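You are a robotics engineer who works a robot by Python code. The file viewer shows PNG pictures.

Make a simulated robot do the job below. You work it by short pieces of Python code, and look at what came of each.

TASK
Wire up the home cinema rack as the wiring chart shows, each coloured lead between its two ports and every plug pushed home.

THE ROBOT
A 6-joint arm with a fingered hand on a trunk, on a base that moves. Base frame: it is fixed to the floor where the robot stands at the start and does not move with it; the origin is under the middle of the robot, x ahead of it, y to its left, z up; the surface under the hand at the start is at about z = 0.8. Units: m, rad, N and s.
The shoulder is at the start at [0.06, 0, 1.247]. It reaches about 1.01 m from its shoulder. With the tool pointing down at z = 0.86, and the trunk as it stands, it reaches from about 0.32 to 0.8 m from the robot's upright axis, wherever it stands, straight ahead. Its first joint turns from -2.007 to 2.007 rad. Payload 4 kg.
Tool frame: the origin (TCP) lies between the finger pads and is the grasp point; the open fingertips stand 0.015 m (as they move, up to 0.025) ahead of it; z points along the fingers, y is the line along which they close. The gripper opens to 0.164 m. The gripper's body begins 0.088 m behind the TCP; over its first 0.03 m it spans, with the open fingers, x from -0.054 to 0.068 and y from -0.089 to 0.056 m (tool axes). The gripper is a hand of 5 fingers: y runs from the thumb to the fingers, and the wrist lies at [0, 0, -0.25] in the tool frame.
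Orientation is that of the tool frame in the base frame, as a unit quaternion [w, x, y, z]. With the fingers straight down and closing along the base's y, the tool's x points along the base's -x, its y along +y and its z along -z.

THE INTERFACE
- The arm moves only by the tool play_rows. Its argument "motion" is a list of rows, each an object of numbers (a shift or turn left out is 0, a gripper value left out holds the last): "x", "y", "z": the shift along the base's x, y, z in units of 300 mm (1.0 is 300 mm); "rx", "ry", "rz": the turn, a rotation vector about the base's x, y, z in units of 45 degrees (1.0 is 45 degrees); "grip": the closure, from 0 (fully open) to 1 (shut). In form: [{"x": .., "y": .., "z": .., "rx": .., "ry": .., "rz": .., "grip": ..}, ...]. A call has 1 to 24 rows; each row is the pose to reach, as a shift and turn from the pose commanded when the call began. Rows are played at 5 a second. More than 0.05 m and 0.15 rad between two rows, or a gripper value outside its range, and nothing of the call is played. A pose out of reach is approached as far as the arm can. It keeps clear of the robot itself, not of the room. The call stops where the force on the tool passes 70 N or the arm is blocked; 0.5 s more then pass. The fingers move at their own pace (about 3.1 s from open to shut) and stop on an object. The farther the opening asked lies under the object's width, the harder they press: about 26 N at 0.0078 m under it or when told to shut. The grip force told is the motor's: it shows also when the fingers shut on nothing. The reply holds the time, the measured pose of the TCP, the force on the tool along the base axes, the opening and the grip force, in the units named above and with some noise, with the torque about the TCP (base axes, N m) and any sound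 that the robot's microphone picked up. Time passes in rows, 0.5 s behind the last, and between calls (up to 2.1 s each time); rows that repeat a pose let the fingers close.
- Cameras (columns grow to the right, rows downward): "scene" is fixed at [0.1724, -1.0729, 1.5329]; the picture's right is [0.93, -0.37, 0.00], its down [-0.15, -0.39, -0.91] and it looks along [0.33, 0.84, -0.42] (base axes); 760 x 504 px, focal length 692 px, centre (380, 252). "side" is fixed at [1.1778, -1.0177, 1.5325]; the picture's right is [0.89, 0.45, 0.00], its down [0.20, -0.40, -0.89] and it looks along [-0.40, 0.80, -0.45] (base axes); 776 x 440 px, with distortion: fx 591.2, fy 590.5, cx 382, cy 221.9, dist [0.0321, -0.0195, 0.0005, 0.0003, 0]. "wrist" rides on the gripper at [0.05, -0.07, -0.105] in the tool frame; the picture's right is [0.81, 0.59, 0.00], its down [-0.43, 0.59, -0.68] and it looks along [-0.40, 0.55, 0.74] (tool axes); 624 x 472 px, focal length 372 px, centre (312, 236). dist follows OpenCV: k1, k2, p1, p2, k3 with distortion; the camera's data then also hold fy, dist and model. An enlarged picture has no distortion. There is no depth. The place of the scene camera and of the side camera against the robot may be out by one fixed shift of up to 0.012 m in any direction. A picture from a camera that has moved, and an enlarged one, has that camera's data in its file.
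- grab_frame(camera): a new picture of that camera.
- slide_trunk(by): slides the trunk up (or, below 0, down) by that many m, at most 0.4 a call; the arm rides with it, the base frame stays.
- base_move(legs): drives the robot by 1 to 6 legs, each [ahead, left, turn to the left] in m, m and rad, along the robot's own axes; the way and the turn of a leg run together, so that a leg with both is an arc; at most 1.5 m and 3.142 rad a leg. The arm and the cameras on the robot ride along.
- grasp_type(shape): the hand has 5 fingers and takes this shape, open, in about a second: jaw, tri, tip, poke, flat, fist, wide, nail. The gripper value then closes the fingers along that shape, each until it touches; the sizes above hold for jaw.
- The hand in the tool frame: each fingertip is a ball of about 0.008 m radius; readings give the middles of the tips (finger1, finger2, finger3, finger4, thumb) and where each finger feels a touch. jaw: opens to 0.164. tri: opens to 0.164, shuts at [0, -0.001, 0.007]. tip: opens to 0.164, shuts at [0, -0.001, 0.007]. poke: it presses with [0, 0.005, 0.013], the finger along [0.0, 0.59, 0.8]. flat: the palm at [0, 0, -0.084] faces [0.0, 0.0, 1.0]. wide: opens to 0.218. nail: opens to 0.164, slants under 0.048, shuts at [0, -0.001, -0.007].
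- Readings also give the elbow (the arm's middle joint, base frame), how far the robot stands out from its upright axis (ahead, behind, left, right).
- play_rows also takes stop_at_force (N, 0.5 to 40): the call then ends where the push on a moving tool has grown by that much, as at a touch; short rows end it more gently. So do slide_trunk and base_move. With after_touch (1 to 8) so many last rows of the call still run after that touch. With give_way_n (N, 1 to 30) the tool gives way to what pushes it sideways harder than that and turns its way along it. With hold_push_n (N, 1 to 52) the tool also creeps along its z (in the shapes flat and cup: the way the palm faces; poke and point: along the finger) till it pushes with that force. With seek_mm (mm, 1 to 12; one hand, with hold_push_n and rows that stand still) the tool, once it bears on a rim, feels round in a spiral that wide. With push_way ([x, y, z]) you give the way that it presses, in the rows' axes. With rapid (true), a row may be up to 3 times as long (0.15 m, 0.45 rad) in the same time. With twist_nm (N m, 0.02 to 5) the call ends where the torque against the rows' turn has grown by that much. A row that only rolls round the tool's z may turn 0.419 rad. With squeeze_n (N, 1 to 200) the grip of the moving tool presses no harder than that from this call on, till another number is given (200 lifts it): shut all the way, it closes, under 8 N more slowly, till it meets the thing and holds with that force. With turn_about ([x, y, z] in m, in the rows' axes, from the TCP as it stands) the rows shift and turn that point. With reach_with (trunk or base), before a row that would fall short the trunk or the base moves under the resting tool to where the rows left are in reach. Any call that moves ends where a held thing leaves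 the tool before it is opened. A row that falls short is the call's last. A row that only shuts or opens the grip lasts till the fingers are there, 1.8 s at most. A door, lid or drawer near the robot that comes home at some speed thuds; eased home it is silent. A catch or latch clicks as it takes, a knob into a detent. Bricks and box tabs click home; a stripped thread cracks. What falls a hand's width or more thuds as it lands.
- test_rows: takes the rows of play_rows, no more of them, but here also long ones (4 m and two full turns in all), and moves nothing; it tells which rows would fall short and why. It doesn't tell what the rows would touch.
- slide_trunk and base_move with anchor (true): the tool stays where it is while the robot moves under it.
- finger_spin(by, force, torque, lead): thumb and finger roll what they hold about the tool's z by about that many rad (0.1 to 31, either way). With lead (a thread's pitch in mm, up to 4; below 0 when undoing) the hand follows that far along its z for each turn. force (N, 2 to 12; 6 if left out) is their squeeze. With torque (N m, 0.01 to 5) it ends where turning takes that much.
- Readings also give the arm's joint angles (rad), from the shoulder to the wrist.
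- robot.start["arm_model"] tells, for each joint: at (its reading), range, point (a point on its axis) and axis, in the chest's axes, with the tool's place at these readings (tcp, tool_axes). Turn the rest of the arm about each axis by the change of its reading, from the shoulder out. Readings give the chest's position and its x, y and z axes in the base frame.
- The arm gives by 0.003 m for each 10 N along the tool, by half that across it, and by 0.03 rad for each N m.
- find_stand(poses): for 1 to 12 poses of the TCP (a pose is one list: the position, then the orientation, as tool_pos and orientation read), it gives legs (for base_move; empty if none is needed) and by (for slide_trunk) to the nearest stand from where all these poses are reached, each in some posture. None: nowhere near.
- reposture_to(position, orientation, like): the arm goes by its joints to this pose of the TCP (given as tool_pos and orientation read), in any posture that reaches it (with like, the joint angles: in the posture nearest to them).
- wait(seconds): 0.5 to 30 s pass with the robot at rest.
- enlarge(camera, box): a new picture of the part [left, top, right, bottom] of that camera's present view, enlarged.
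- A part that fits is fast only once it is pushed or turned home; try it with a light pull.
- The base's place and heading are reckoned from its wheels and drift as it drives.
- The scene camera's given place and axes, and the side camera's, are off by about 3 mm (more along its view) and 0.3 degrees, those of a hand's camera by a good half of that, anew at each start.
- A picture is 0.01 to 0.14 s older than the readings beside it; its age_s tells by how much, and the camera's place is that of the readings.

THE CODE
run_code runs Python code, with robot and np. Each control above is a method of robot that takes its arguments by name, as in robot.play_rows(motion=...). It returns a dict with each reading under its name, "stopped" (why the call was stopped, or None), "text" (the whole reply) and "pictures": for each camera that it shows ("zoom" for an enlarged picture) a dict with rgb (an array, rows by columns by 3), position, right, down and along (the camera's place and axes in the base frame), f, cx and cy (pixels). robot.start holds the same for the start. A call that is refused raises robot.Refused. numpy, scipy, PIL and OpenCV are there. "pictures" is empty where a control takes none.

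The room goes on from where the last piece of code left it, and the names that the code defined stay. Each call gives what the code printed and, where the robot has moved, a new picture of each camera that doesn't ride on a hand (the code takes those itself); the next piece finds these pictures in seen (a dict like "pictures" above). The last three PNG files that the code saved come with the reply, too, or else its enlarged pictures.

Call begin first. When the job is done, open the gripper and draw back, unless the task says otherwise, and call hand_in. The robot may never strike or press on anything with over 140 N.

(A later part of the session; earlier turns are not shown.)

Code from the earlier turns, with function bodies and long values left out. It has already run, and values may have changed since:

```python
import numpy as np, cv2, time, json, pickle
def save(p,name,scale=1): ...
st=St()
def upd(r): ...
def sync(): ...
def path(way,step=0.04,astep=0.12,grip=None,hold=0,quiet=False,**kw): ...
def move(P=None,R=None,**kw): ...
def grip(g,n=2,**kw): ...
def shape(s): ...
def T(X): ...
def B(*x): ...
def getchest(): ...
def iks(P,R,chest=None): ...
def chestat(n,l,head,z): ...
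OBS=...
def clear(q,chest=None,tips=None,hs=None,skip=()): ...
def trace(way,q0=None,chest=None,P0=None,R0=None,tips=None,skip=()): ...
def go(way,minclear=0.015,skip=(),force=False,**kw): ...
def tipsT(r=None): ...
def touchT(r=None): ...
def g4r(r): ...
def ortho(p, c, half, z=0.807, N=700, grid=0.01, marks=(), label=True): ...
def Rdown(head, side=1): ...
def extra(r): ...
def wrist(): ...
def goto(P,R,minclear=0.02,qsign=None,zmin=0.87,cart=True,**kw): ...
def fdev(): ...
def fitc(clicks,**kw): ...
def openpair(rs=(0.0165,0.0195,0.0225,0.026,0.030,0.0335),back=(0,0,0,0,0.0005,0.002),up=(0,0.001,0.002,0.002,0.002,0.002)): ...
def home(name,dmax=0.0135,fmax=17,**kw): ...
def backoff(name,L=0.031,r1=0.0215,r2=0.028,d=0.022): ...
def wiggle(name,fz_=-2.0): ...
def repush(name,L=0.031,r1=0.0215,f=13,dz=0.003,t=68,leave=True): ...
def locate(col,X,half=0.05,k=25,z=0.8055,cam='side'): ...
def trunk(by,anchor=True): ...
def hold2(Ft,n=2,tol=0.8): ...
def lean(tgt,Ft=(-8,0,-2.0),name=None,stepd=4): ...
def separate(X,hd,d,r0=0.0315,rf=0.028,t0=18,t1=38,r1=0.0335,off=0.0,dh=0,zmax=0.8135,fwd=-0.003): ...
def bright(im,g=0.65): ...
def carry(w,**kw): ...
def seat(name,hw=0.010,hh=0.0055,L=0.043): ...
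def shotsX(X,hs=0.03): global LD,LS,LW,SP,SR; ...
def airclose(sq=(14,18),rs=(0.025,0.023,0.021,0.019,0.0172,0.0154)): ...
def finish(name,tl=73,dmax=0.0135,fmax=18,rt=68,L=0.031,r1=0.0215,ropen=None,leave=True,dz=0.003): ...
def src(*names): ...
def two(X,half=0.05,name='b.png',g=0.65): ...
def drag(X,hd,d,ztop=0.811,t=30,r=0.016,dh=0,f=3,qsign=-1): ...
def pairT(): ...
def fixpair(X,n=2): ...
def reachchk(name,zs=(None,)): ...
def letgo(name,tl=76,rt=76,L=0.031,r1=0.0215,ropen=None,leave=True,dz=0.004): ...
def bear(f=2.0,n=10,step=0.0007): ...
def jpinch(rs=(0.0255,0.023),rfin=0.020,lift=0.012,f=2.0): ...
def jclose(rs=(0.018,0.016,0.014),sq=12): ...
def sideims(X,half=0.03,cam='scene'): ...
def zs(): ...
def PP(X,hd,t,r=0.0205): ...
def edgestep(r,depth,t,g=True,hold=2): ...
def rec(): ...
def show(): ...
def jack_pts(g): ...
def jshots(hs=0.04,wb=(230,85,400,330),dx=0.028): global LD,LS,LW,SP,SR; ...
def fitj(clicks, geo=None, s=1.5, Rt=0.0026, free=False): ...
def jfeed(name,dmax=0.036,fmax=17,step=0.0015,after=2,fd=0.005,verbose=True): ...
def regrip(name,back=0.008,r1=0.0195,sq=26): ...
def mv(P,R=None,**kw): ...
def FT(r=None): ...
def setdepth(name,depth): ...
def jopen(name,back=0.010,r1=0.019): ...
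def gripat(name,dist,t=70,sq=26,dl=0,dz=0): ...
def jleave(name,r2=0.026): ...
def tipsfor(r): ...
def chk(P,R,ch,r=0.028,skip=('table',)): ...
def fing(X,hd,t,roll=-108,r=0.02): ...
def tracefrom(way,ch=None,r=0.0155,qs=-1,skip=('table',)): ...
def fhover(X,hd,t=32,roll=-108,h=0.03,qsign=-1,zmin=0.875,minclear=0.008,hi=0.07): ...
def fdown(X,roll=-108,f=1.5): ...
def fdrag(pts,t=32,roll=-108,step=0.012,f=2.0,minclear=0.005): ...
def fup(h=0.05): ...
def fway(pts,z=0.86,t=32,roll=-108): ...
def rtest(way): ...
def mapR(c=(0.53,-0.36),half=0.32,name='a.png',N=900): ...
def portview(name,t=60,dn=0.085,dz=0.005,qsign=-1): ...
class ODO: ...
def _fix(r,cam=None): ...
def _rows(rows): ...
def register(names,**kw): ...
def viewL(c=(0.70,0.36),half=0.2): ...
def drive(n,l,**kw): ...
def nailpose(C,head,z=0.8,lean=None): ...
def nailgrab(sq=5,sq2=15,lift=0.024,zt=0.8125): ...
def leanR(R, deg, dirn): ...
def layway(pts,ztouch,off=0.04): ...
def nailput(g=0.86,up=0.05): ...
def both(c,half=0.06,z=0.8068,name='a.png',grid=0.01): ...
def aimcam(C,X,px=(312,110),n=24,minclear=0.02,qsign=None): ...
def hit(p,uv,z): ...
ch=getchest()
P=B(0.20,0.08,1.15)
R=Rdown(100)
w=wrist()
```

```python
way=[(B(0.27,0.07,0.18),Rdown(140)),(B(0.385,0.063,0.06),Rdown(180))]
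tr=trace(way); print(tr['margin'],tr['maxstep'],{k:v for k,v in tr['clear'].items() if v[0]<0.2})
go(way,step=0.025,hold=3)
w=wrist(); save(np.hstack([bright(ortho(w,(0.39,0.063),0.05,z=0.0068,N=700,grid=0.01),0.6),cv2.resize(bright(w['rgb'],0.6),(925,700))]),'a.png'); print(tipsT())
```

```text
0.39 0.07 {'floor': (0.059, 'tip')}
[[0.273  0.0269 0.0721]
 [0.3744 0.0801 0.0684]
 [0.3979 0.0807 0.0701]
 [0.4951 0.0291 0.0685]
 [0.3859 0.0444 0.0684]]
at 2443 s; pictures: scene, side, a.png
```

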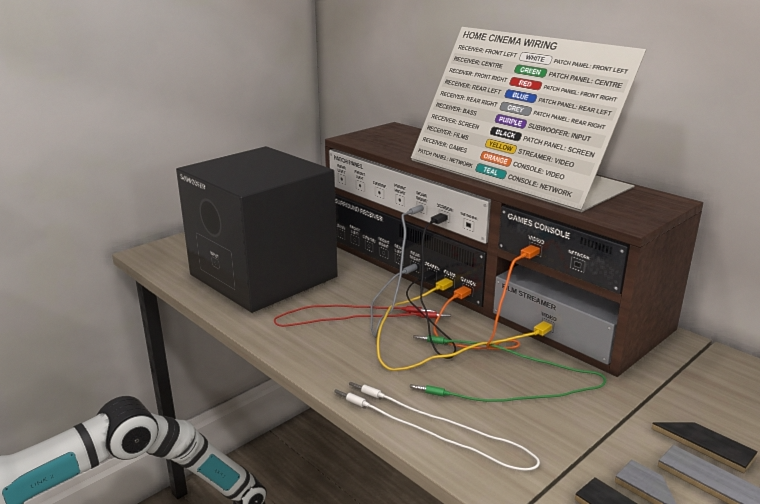

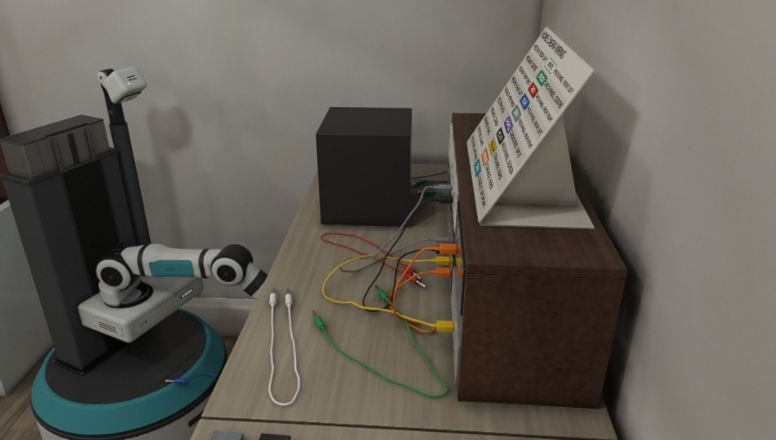

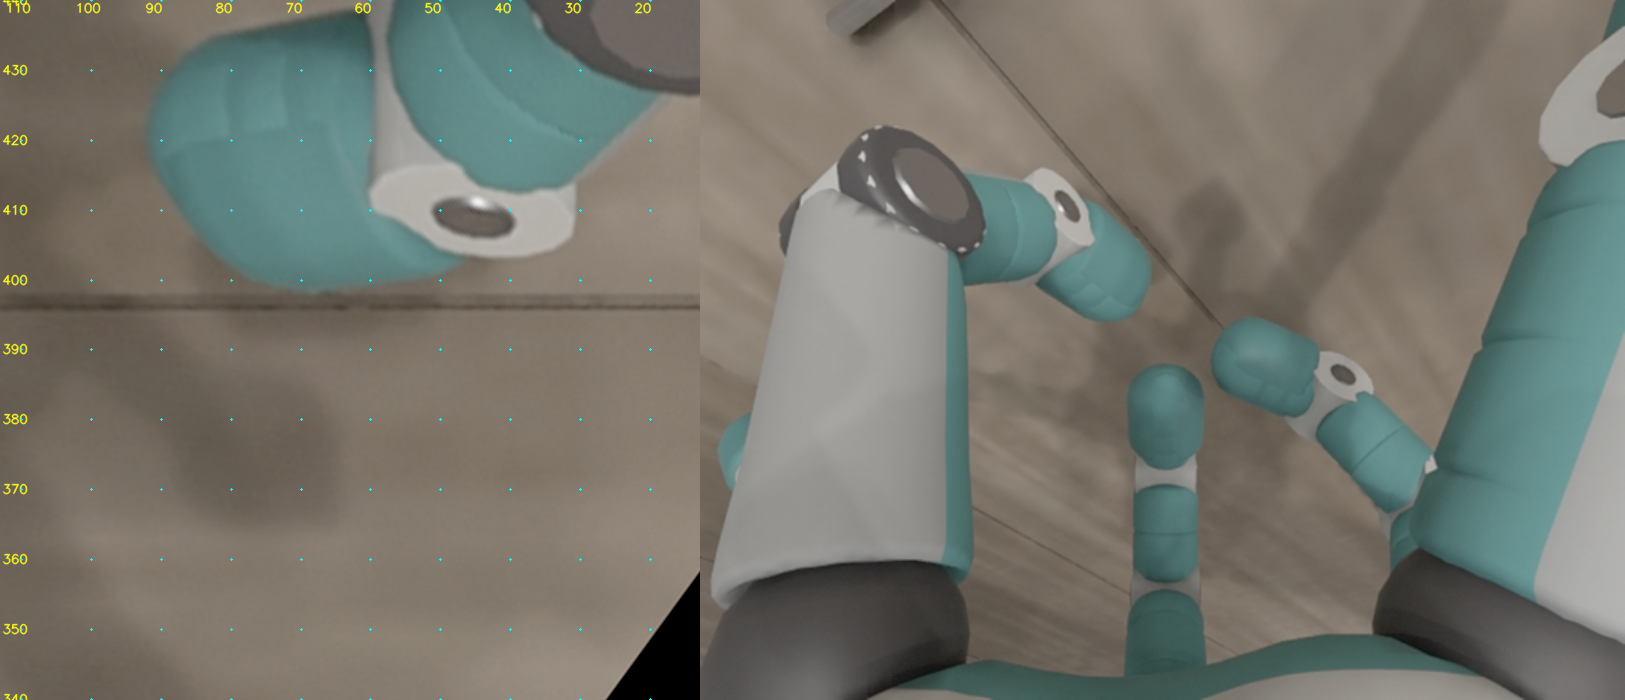

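```python
print(hit(w,np.array((135,22))/1.482,0.0068),hit(w,np.array((180,0))/1.482,0.0068))
tp=hit(w,np.array((135,22))/1.482,0.0068)
go([(B(tp[0]-0.045,tp[1],0.07),Rdown(180))],step=0.02,hold=3)
w=wrist(); save(np.hstack([bright(ortho(w,(tp[0]-0.04,tp[1]),0.05,z=0.0068,N=700,grid=0.01),0.6),cv2.resize(bright(w['rgb'],0.6),(925,700))]),'a.png'); print(tipsT())
```

```text
[ 0.4212 -0.027   0.0068] [ 0.4079 -0.0233  0.0068]
[[ 0.2623 -0.0648  0.082 ]
 [ 0.3637 -0.0117  0.0783]
 [ 0.3872 -0.0111  0.08  ]
 [ 0.4844 -0.0627  0.0784]
 [ 0.3753 -0.0474  0.0783]]
at 2445 s; pictures: scene, side, a.png
```

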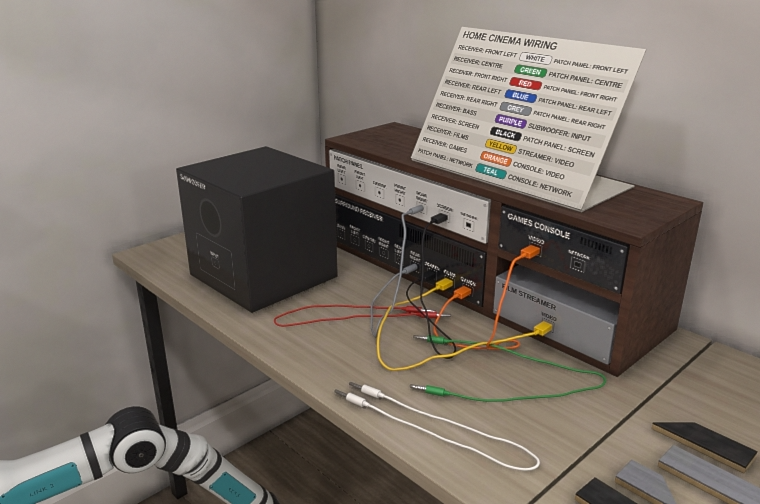

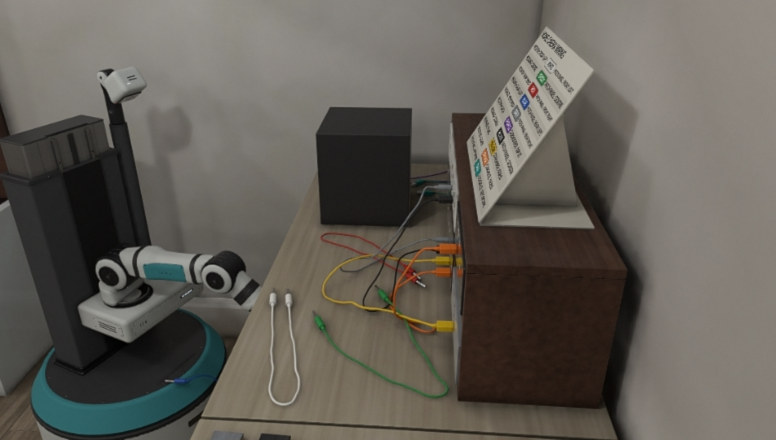

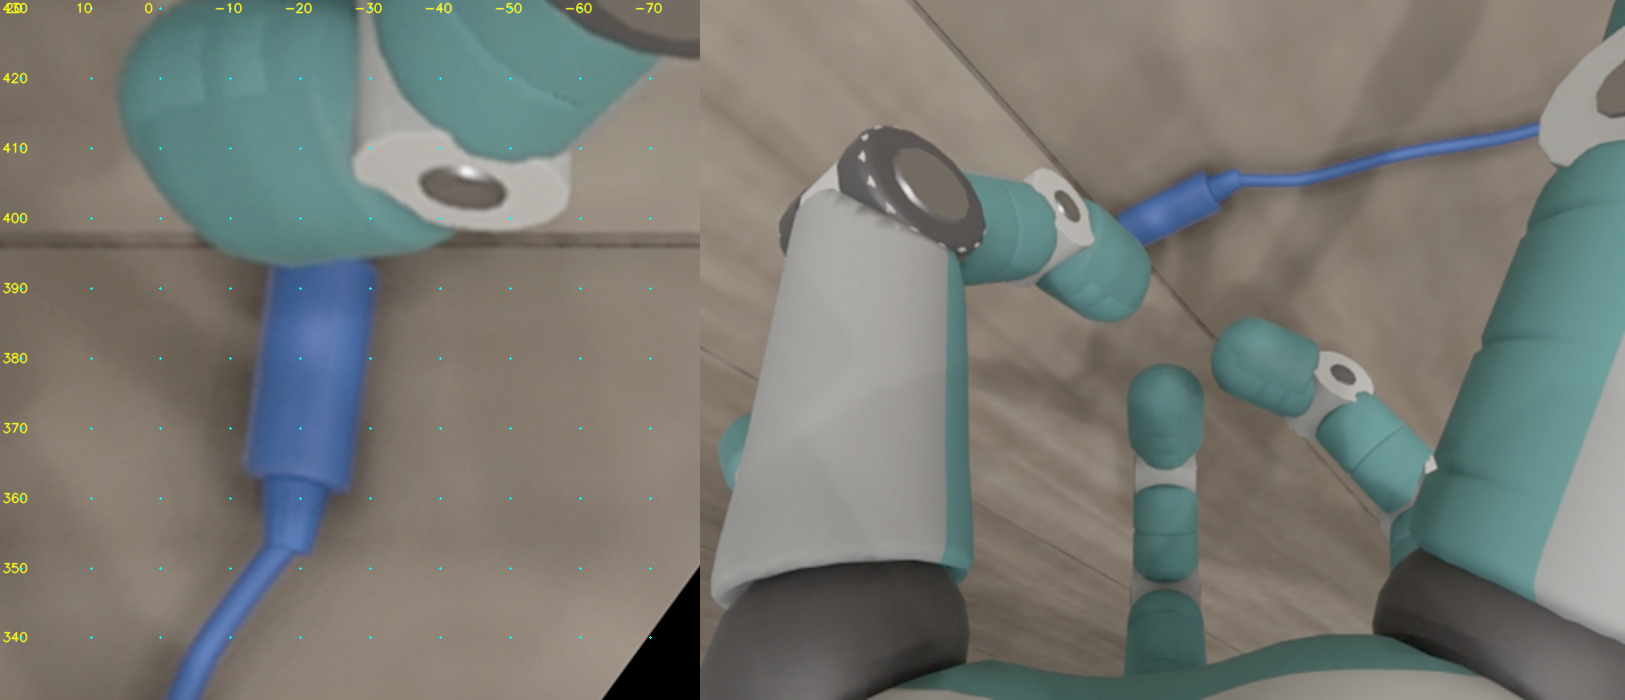

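```python
def nailat(C,head,z,R=None):
    R=Rdown(head) if R is None else R; P=B(C[0],C[1],z)
    go([(P,R)],step=0.012,hold=2,minclear=0.004,skip=('table','floor'))
    t=tipsT(); m=(t[4]+(t[1]+t[2])/2)/2; want=np.array(C[:2])+T(R[:,1])[:2]*(-0.002); e=want-m[:2]
    if np.abs(e).max()>0.0007: mv(st.P+B(e[0],e[1],0))
    return e
def nailgrab(z0=0.8,sq=5,lift=0.024,zt=0.0125):
    z=tipsT()[[1,2,4],2].min()
    mv(st.P+[0,0,z0+zt+0.002-z],step=0.006)
    F=bear(2.0,14,0.001); print('down',F.round(1),tipsT()[:,2].round(4),list(touchT()))
    if tipsT()[[1,2,4],2].min()>z0+zt: move(st.P+[0,0,0.02]); raise Exception('high')
    r=upd(robot.play_rows(motion=[{'grip':1.0}]*6,squeeze_n=sq,hold_push_n=3)); print(r['opening'],r['grip_force'],FT().round(1),list(touchT()),r['stopped']); sync()
    r=move(st.P+[0,0,lift],step=0.006,hold=2,quiet=True); print(r['opening'],r['grip_force'],FT().round(1),touchT(),r['stopped'])
print(nailat((0.378,-0.0218),173,0.03))
w=wrist(); im1=bright(ortho(w,(0.378,-0.022),0.04,z=0.0068,N=700,grid=0.01),0.6)
nailgrab(0.0)
r=upd(robot.play_rows(motion=[{'grip':1.0}]*2,squeeze_n=9)); print(r['opening'],r['grip_force'],touchT()); sync()
save(np.hstack([im1,cv2.resize(bright(wrist()['rgb'],0.6),(925,700))]),'a.png')
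```

```text
[ 0.0002 -0.0001]
down [-0.1 -0.6  2.6] [0.0111 0.0076 0.0093 0.0079 0.0076] [2, 3, 5]
0.0142 5.4 [-0.   0.   3.1] [1, 2, 3, 4, 5] None
0.014 5.0 [-0.5 -0.4  0.3] {2: [0.3723, -0.0156, 0.0309], 3: [0.3899, -0.019, 0.0308], 5: [0.3789, -0.031, 0.031]} None
0.0134 8.9 {2: [0.3729, -0.0165, 0.031], 3: [0.3881, -0.0187, 0.0303], 5: [0.3789, -0.0308, 0.0308]}
at 2458 s; pictures: scene, side, a.png
```

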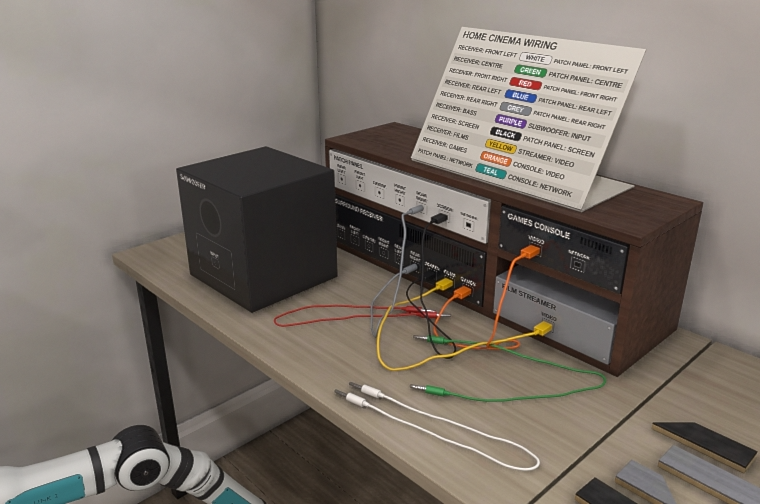

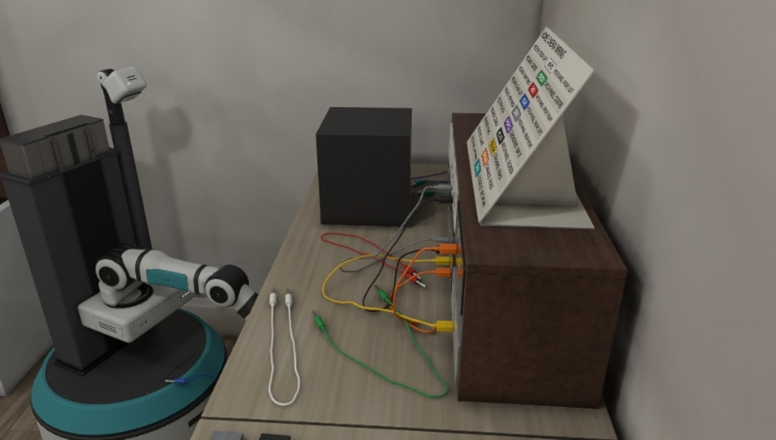

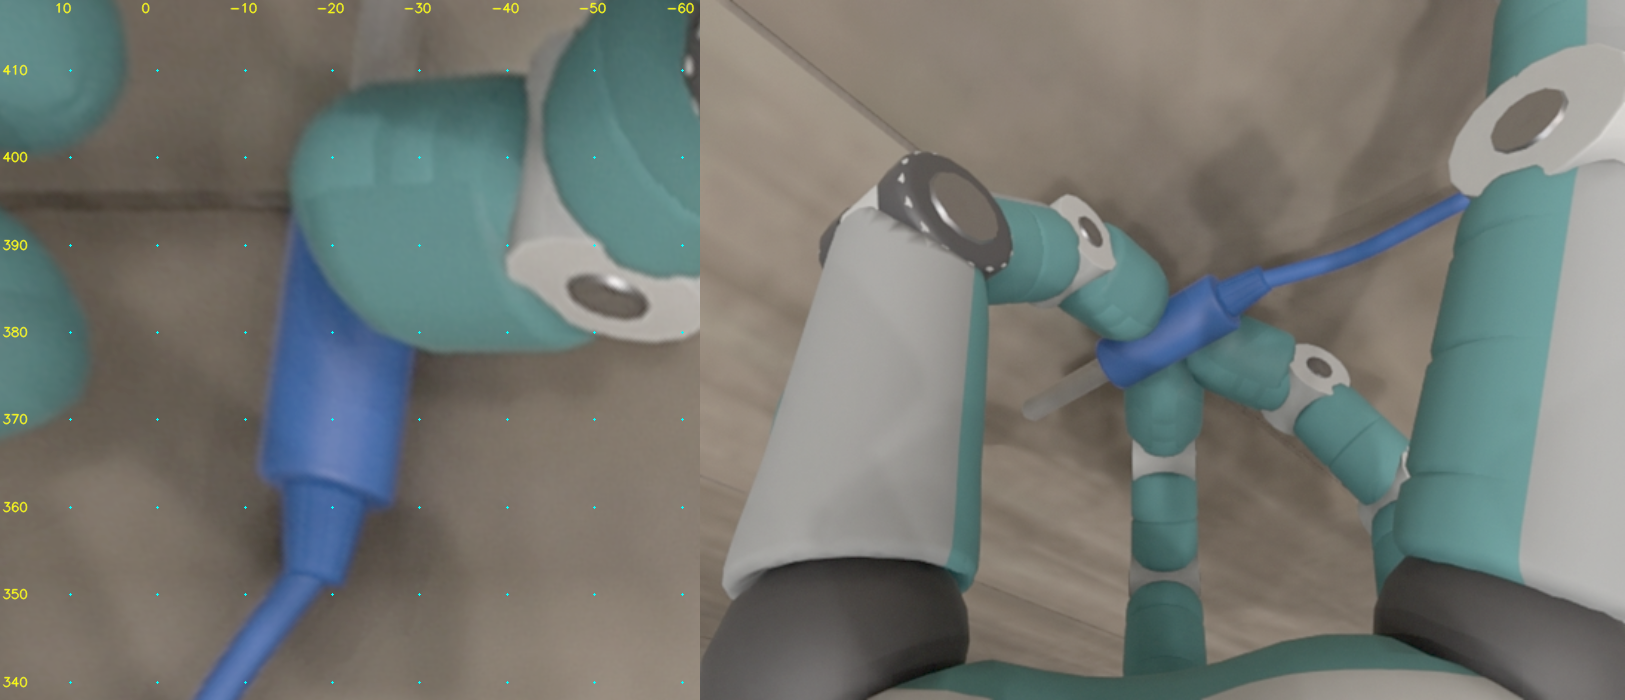

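```python
way=[(B(0.30,0.0,0.14),Rdown(160)),(B(0.20,0.03,0.325),Rdown(115))]
tr=trace(way); print(tr['margin'],tr['maxstep'],{k:v for k,v in tr['clear'].items() if v[0]<0.2})
r=path(way,step=0.015,hold=2,quiet=True); print(r['stopped'],list(touchT()),FT().round(1))
for by in (0.3,0.3,0.225):
    r=upd(robot.slide_trunk(by=by,stop_at_force=5)); sync(); print(r['stopped'],extra(r),T(st.P).round(3),st.r['chest position'],FT().round(1),list(touchT()))
    if r['stopped']: break
```

```text
0.38 0.09 {'floor': (0.027, 'tip')}
None [2, 3, 5] [-0.1  0.   0.3]
None [] [0.2   0.03  0.624] [-0.2931, 0.013, 0.8992] [ 0.2 -0.1  0.1] [2, 3, 5]
None [] [0.2   0.03  0.926] [-0.2934, 0.0139, 1.2005] [-0.1 -0.  -0.3] [2, 3, 5]
None [] [0.201 0.031 1.15 ] [-0.2932, 0.0134, 1.425] [-0.  -0.1 -0.5] [2, 3, 5]
at 2519 s; pictures: scene, side
```

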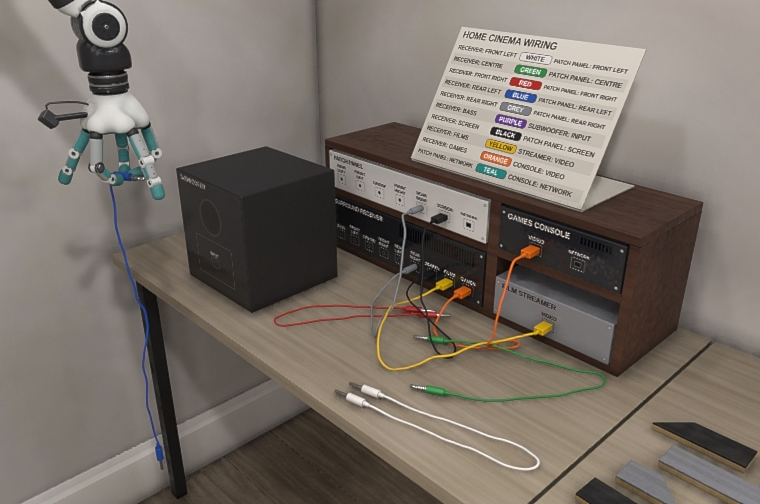

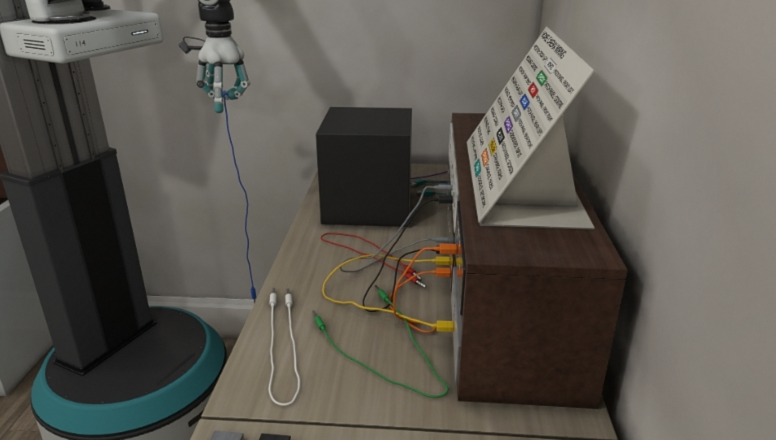

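```python
R1=leanR(Rdown(115),12,-20)
way=[(B(0.20,-0.05,1.30),leanR(Rdown(115),5,-20)),(B(0.20,-0.16,1.48),R1)]
tr=trace(way); print(tr['margin'],tr['maxstep'],tr['q'])
r=path(way,step=0.015,hold=5,quiet=True); print(r['stopped'],list(touchT()),FT().round(1))
drive(0.0,0.19,stop_at_force=6); print(T(st.P),list(touchT()))
```

```text
0.28 0.04 [ 0.19 -0.02  0.    1.82  0.05  1.14 -1.04]
None [2, 3, 5] [ 0.   0.  -0.5]
None [] [-0.0634, 0.1803, -0.004]
[ 0.4672 -0.0921  1.481 ] [2, 3, 5]
at 2535 s; pictures: scene, side
```

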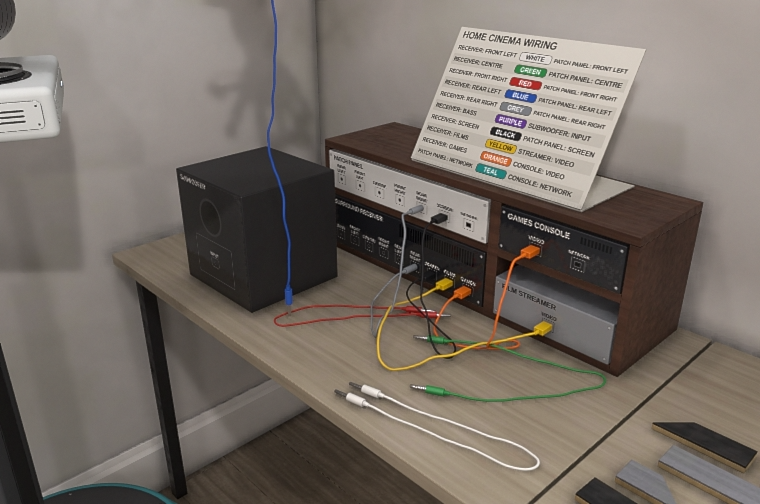

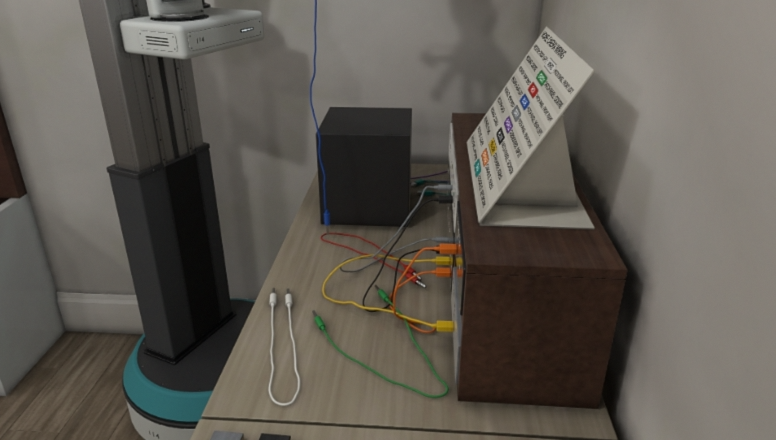

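```python
R2=leanR(Rdown(115),22,-20)
way=[(B(0.60,-0.06,1.47),leanR(Rdown(115),16,-20)),(B(0.715,-0.045,1.46),R2)]
tr=trace(way); print(tr)
r=path(way,step=0.012,hold=12,quiet=True); print(r['stopped'],list(touchT()),FT().round(1))
two((0.70,-0.02,0.86),0.1)
```

```text
{'q': array([-0.09,  0.46,  0.  ,  1.28, -0.02,  1.01, -0.73]), 'margin': 0.28, 'maxstep': 0.05, 'err': 0.0, 'clear': {}}
None [2, 3, 5] [-0.1  0.3 -0.4]
at 2545 s; pictures: scene, side, b.png
```

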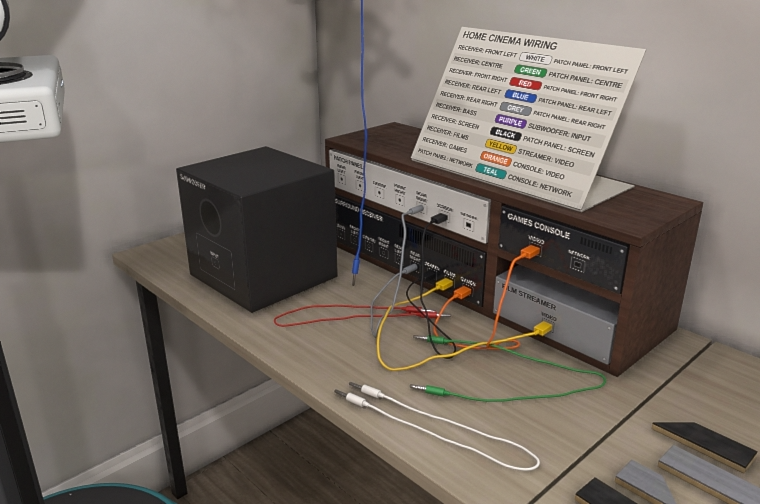

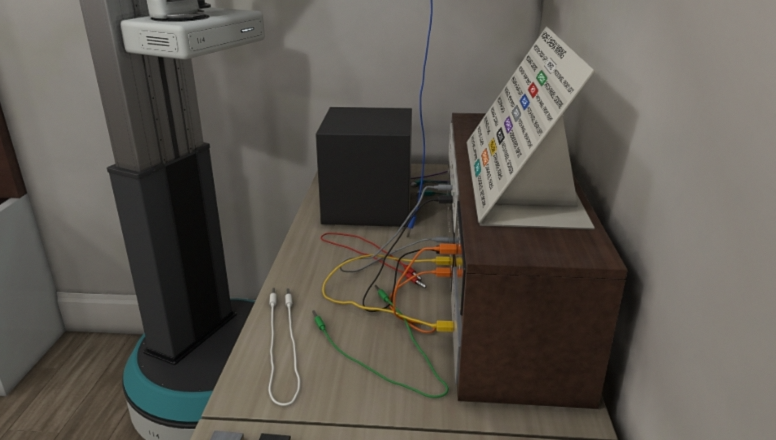

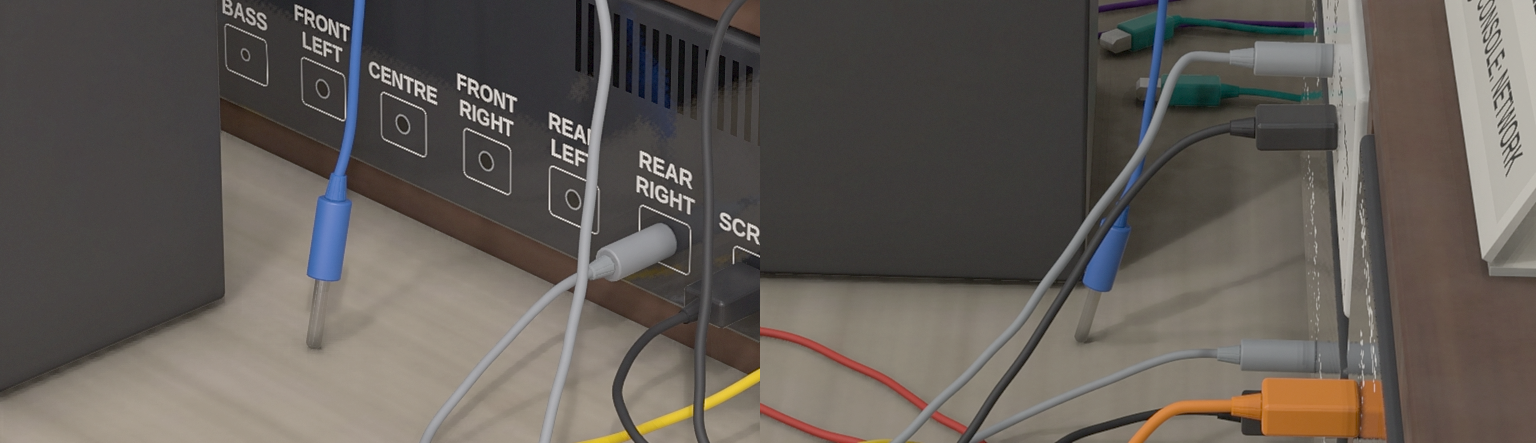

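```python
way=[(B(0.56,-0.07,1.445),leanR(Rdown(115),14,-20)),(B(0.43,-0.13,1.39),leanR(Rdown(115),5,-30)),(B(0.36,-0.19,1.28),leanR(Rdown(120),0.01,-30)),(B(0.36,-0.25,1.1),leanR(Rdown(130),3,150)),(B(0.39,-0.255,0.95),leanR(Rdown(135),3,150)),(B(0.41,-0.235,0.86),leanR(Rdown(140),0.01,150))]
tr=trace(way); print(tr)
r=path(way,step=0.014,hold=3,quiet=True); print(r['stopped'],list(touchT()),FT().round(1))
mapR((0.53,-0.15),0.25); print(tipsT())
```

```text
{'q': array([ 0.46,  1.32,  0.  ,  1.45, -0.  ,  0.37, -1.73]), 'margin': 0.36, 'maxstep': 0.06, 'err': 0.0, 'clear': {'table': (0.046, 'tip')}}
None [2, 3, 5] [-0.  -0.2 -0.2]
[[ 0.3166 -0.1974  0.8569]
 [ 0.4129 -0.2209  0.8677]
 [ 0.4246 -0.2318  0.8672]
 [ 0.4599 -0.3145  0.8534]
 [ 0.4019 -0.2445  0.8682]]
at 2564 s; pictures: scene, side, a.png
```

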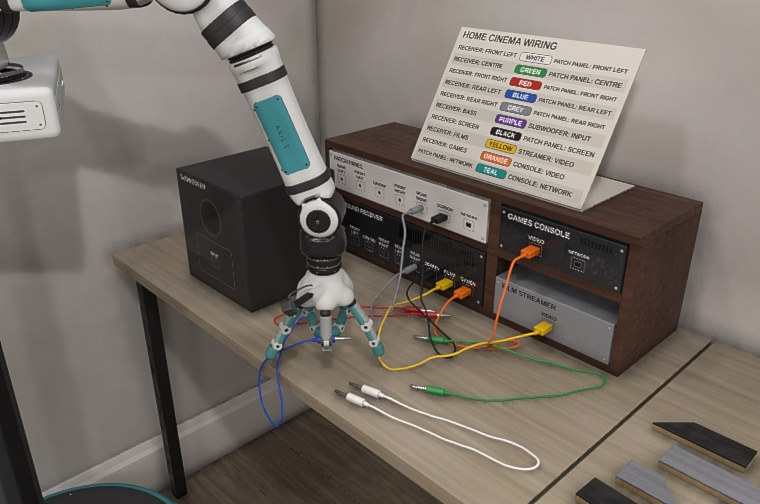

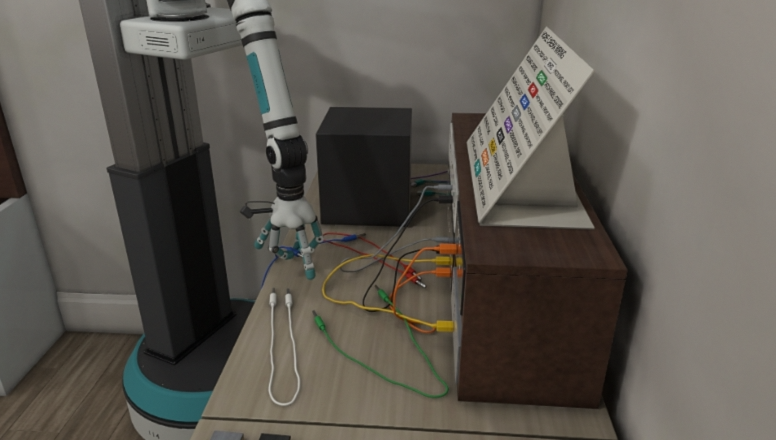

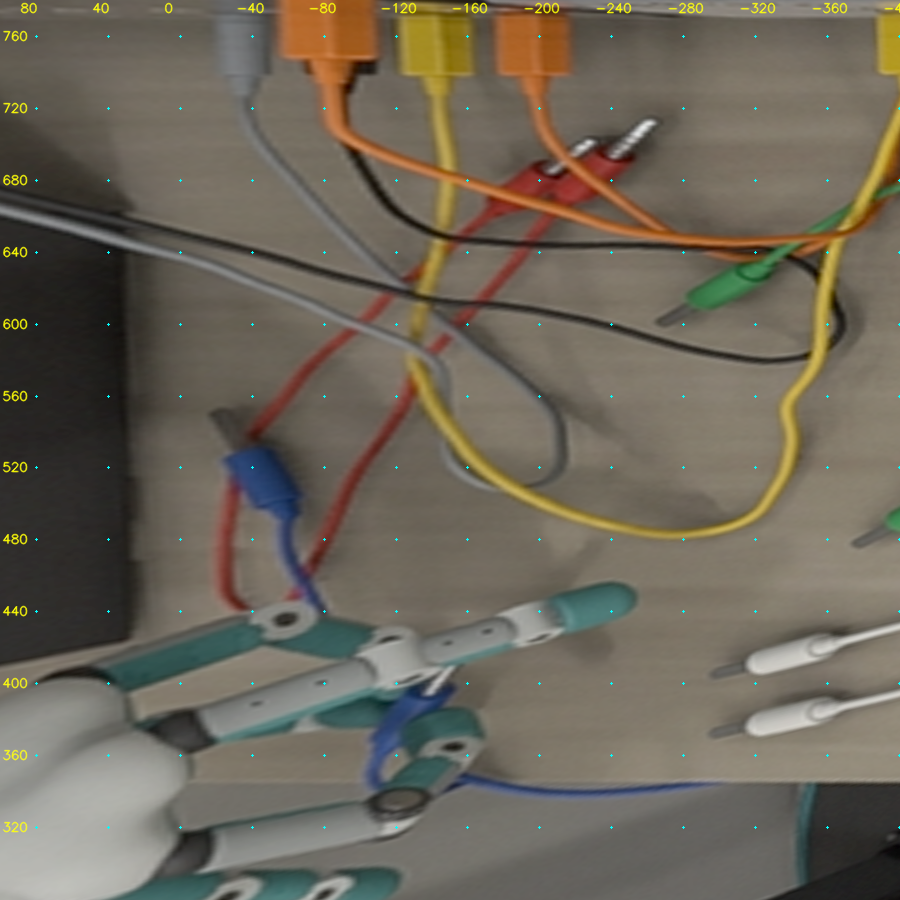

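```python
way=[(B(0.46,-0.20,1.0),leanR(Rdown(130),0.01,150)),(B(0.56,-0.10,1.25),leanR(Rdown(115),5,-20)),(B(0.68,-0.06,1.44),leanR(Rdown(110),20,-20)),(B(0.73,-0.05,1.43),leanR(Rdown(110),22,-20))]
print(trace(way))
r=path(way,step=0.016,hold=5,quiet=True); print(r['stopped'],list(touchT()),FT().round(1))
two((0.65,-0.02,0.86),0.12)
```

```text
{'q': array([-0.09,  0.52,  0.  ,  1.27, -0.02,  0.97, -0.64]), 'margin': 0.43, 'maxstep': 0.05, 'err': 0.0, 'clear': {}}
None [2, 3, 5] [-0.2  0.3 -0.2]
at 2576 s; pictures: scene, side, b.png
```

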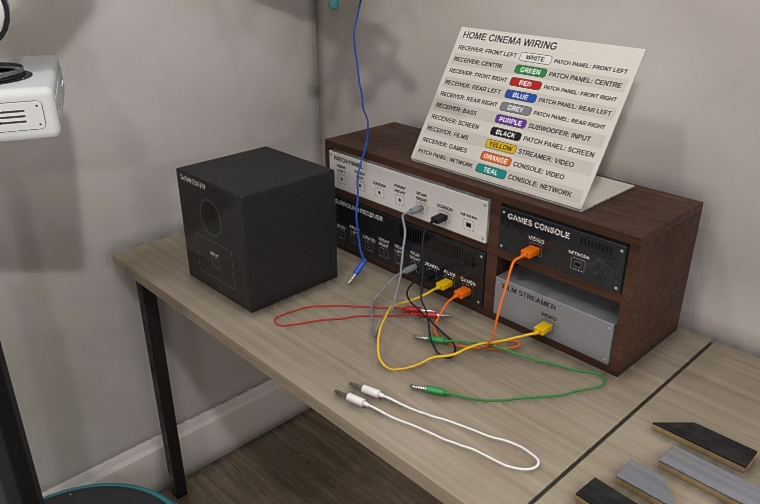

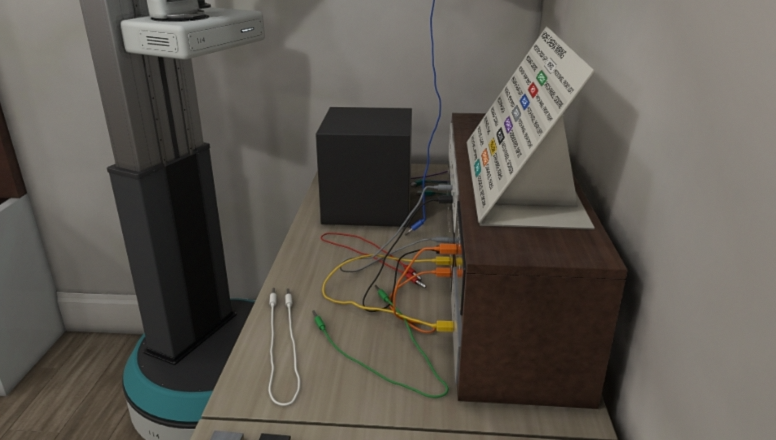

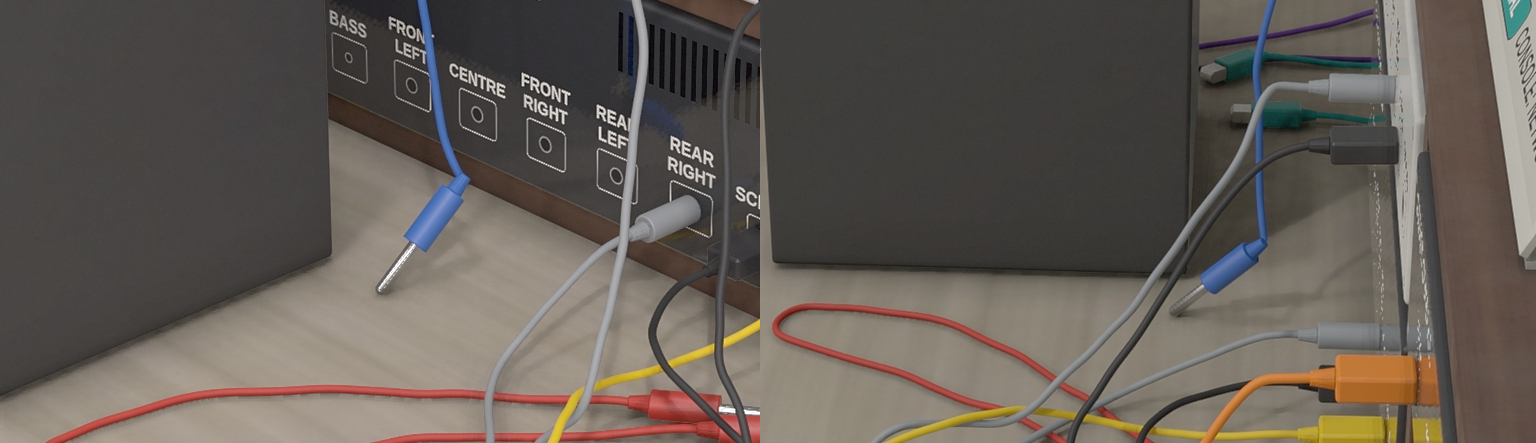

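```python
way=[(B(0.725,-0.04,1.485),leanR(Rdown(110),25,-20)),(B(0.73,0.11,1.485),leanR(Rdown(110),27,-10))]
print(trace(way))
r=path(way,step=0.01,hold=10,quiet=True); print(r['stopped'],list(touchT()),FT().round(1))
way=[(B(0.73,0.10,1.45),leanR(Rdown(110),25,-10)),(B(0.73,0.0,1.40),leanR(Rdown(110),22,-15)),(B(0.70,-0.05,1.33),leanR(Rdown(110),15,-20))]
print(trace(way))
r=path(way,step=0.01,hold=5,quiet=True); print(r['stopped'],list(touchT()),FT().round(1))
two((0.70,0.03,0.88),0.12)
```

```text
{'q': array([-0.33,  0.35,  0.  ,  1.41, -0.06,  0.92, -0.39]), 'margin': 0.41, 'maxstep': 0.03, 'err': 0.0, 'clear': {}}
None [2, 3, 5] [-0.   0.1 -0.3]
{'q': array([-0.07,  0.58,  0.  ,  1.4 , -0.01,  0.9 , -0.67]), 'margin': 0.51, 'maxstep': 0.03, 'err': 0.0, 'clear': {'chart': (0.034, 'knuckle')}}
None [2, 3, 5] [-0.3  0.  -0.5]
at 2593 s; pictures: scene, side, b.png
```

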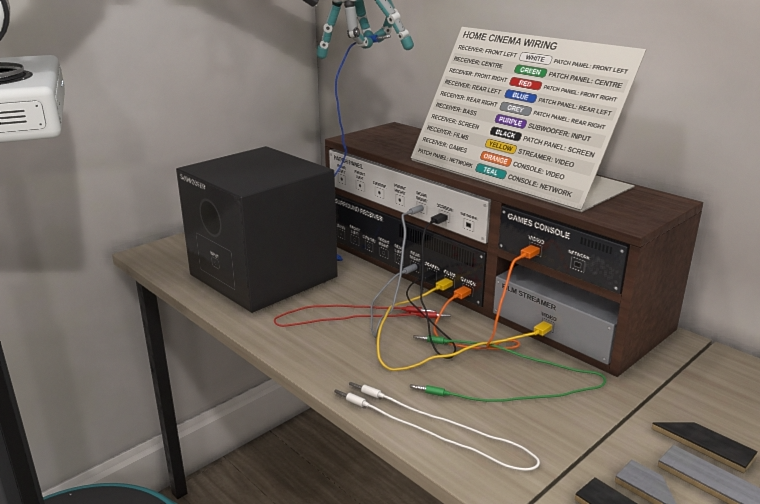

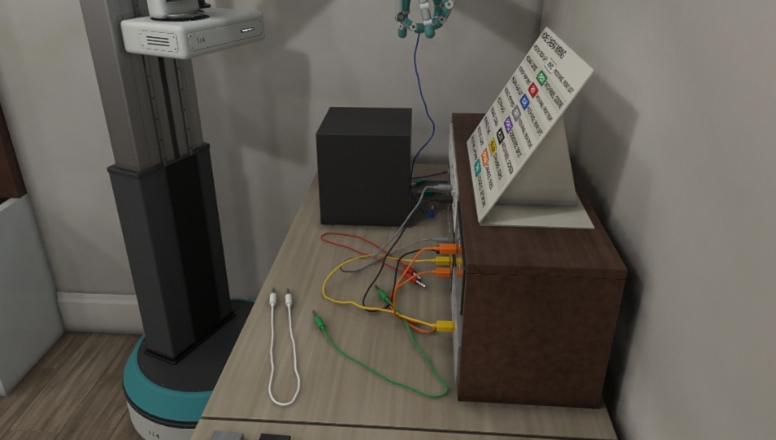

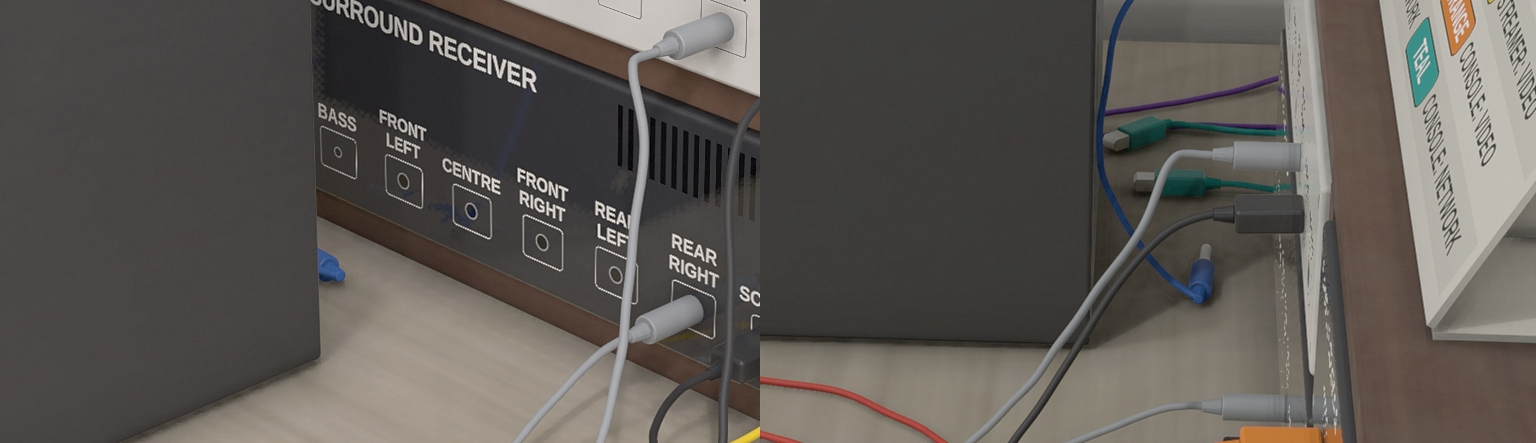

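```python
way=[(B(0.66,-0.13,1.24),leanR(Rdown(100),10,-20)),(B(0.58,-0.15,1.12),leanR(Rdown(100),3,-20)),(B(0.49,-0.15,1.0),leanR(Rdown(105),0.01,-20)),(B(0.44,-0.16,0.9),leanR(Rdown(115),0.01,-20))]
print(trace(way))
r=path(way,step=0.012,hold=3,quiet=True); print(r['stopped'],list(touchT()),FT().round(1))
two((0.55,-0.05,0.86),0.16)
```

```text
{'q': array([ 0.32,  1.18,  0.  ,  1.65, -0.  ,  0.31, -1.14]), 'margin': 0.53, 'maxstep': 0.04, 'err': 0.0, 'clear': {'chart': (0.034, 'knuckle')}}
None [2, 3, 5] [ 0.1  0.  -0.3]
at 2605 s; pictures: scene, side, b.png
```

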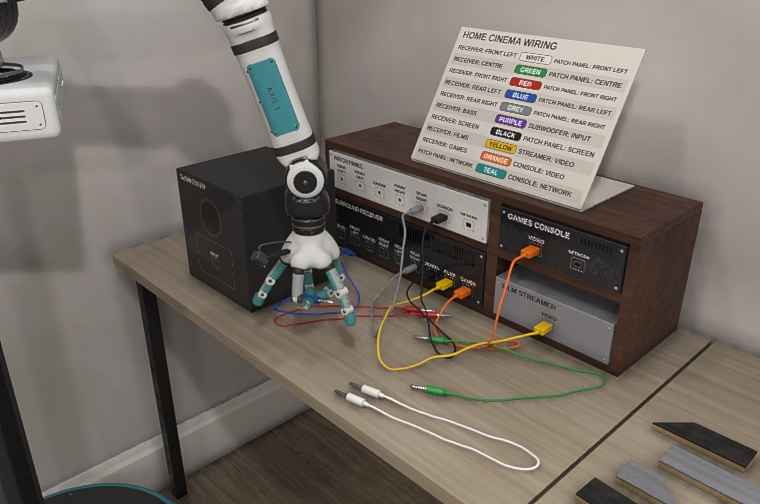

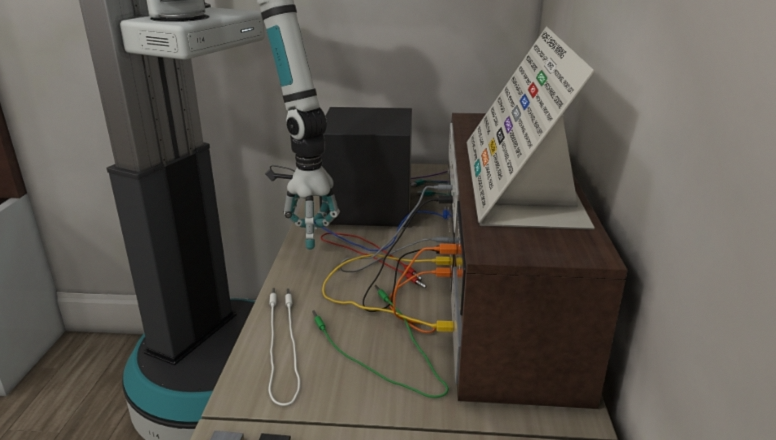

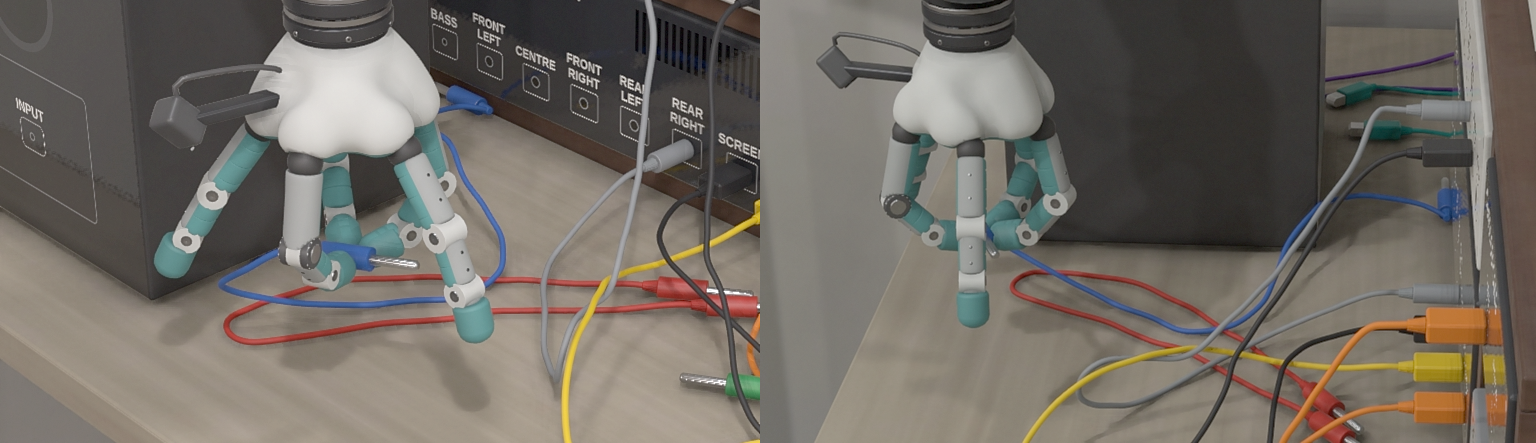

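```python
def nailput(g=0.86,up=0.05,z0=0.8):
    z=tipsT()[:,2].min(); mv(st.P+[0,0,z0+0.0115-z],step=0.006)
    F=bear(1.5,12,0.001); print('down',F.round(1),tipsT()[:,2].round(4),list(touchT()))
    r=upd(robot.play_rows(motion=[{'grip':g}]*4)); print(r['opening'],list(touchT()),r['stopped']); sync()
    mv(st.P+[0,0,0.02],step=0.004,hold=1); print(list(touchT())); mv(st.P+[0,0,up-0.02],step=0.012)
path([(B(0.425,-0.175,0.845),Rdown(130))],step=0.01,hold=1,quiet=True)
nailput(up=0.12); shape('jaw'); grip(g4r(0.028),2,squeeze_n=200)
both((0.42,-0.15),0.08)
```

```text
down [-0.2  0.2  1.8] [0.8089 0.8196 0.8197 0.8068 0.8192] [2, 3, 4, 5]
0.0224 [4] None
[]
at 2624 s; pictures: scene, side, a.png
```

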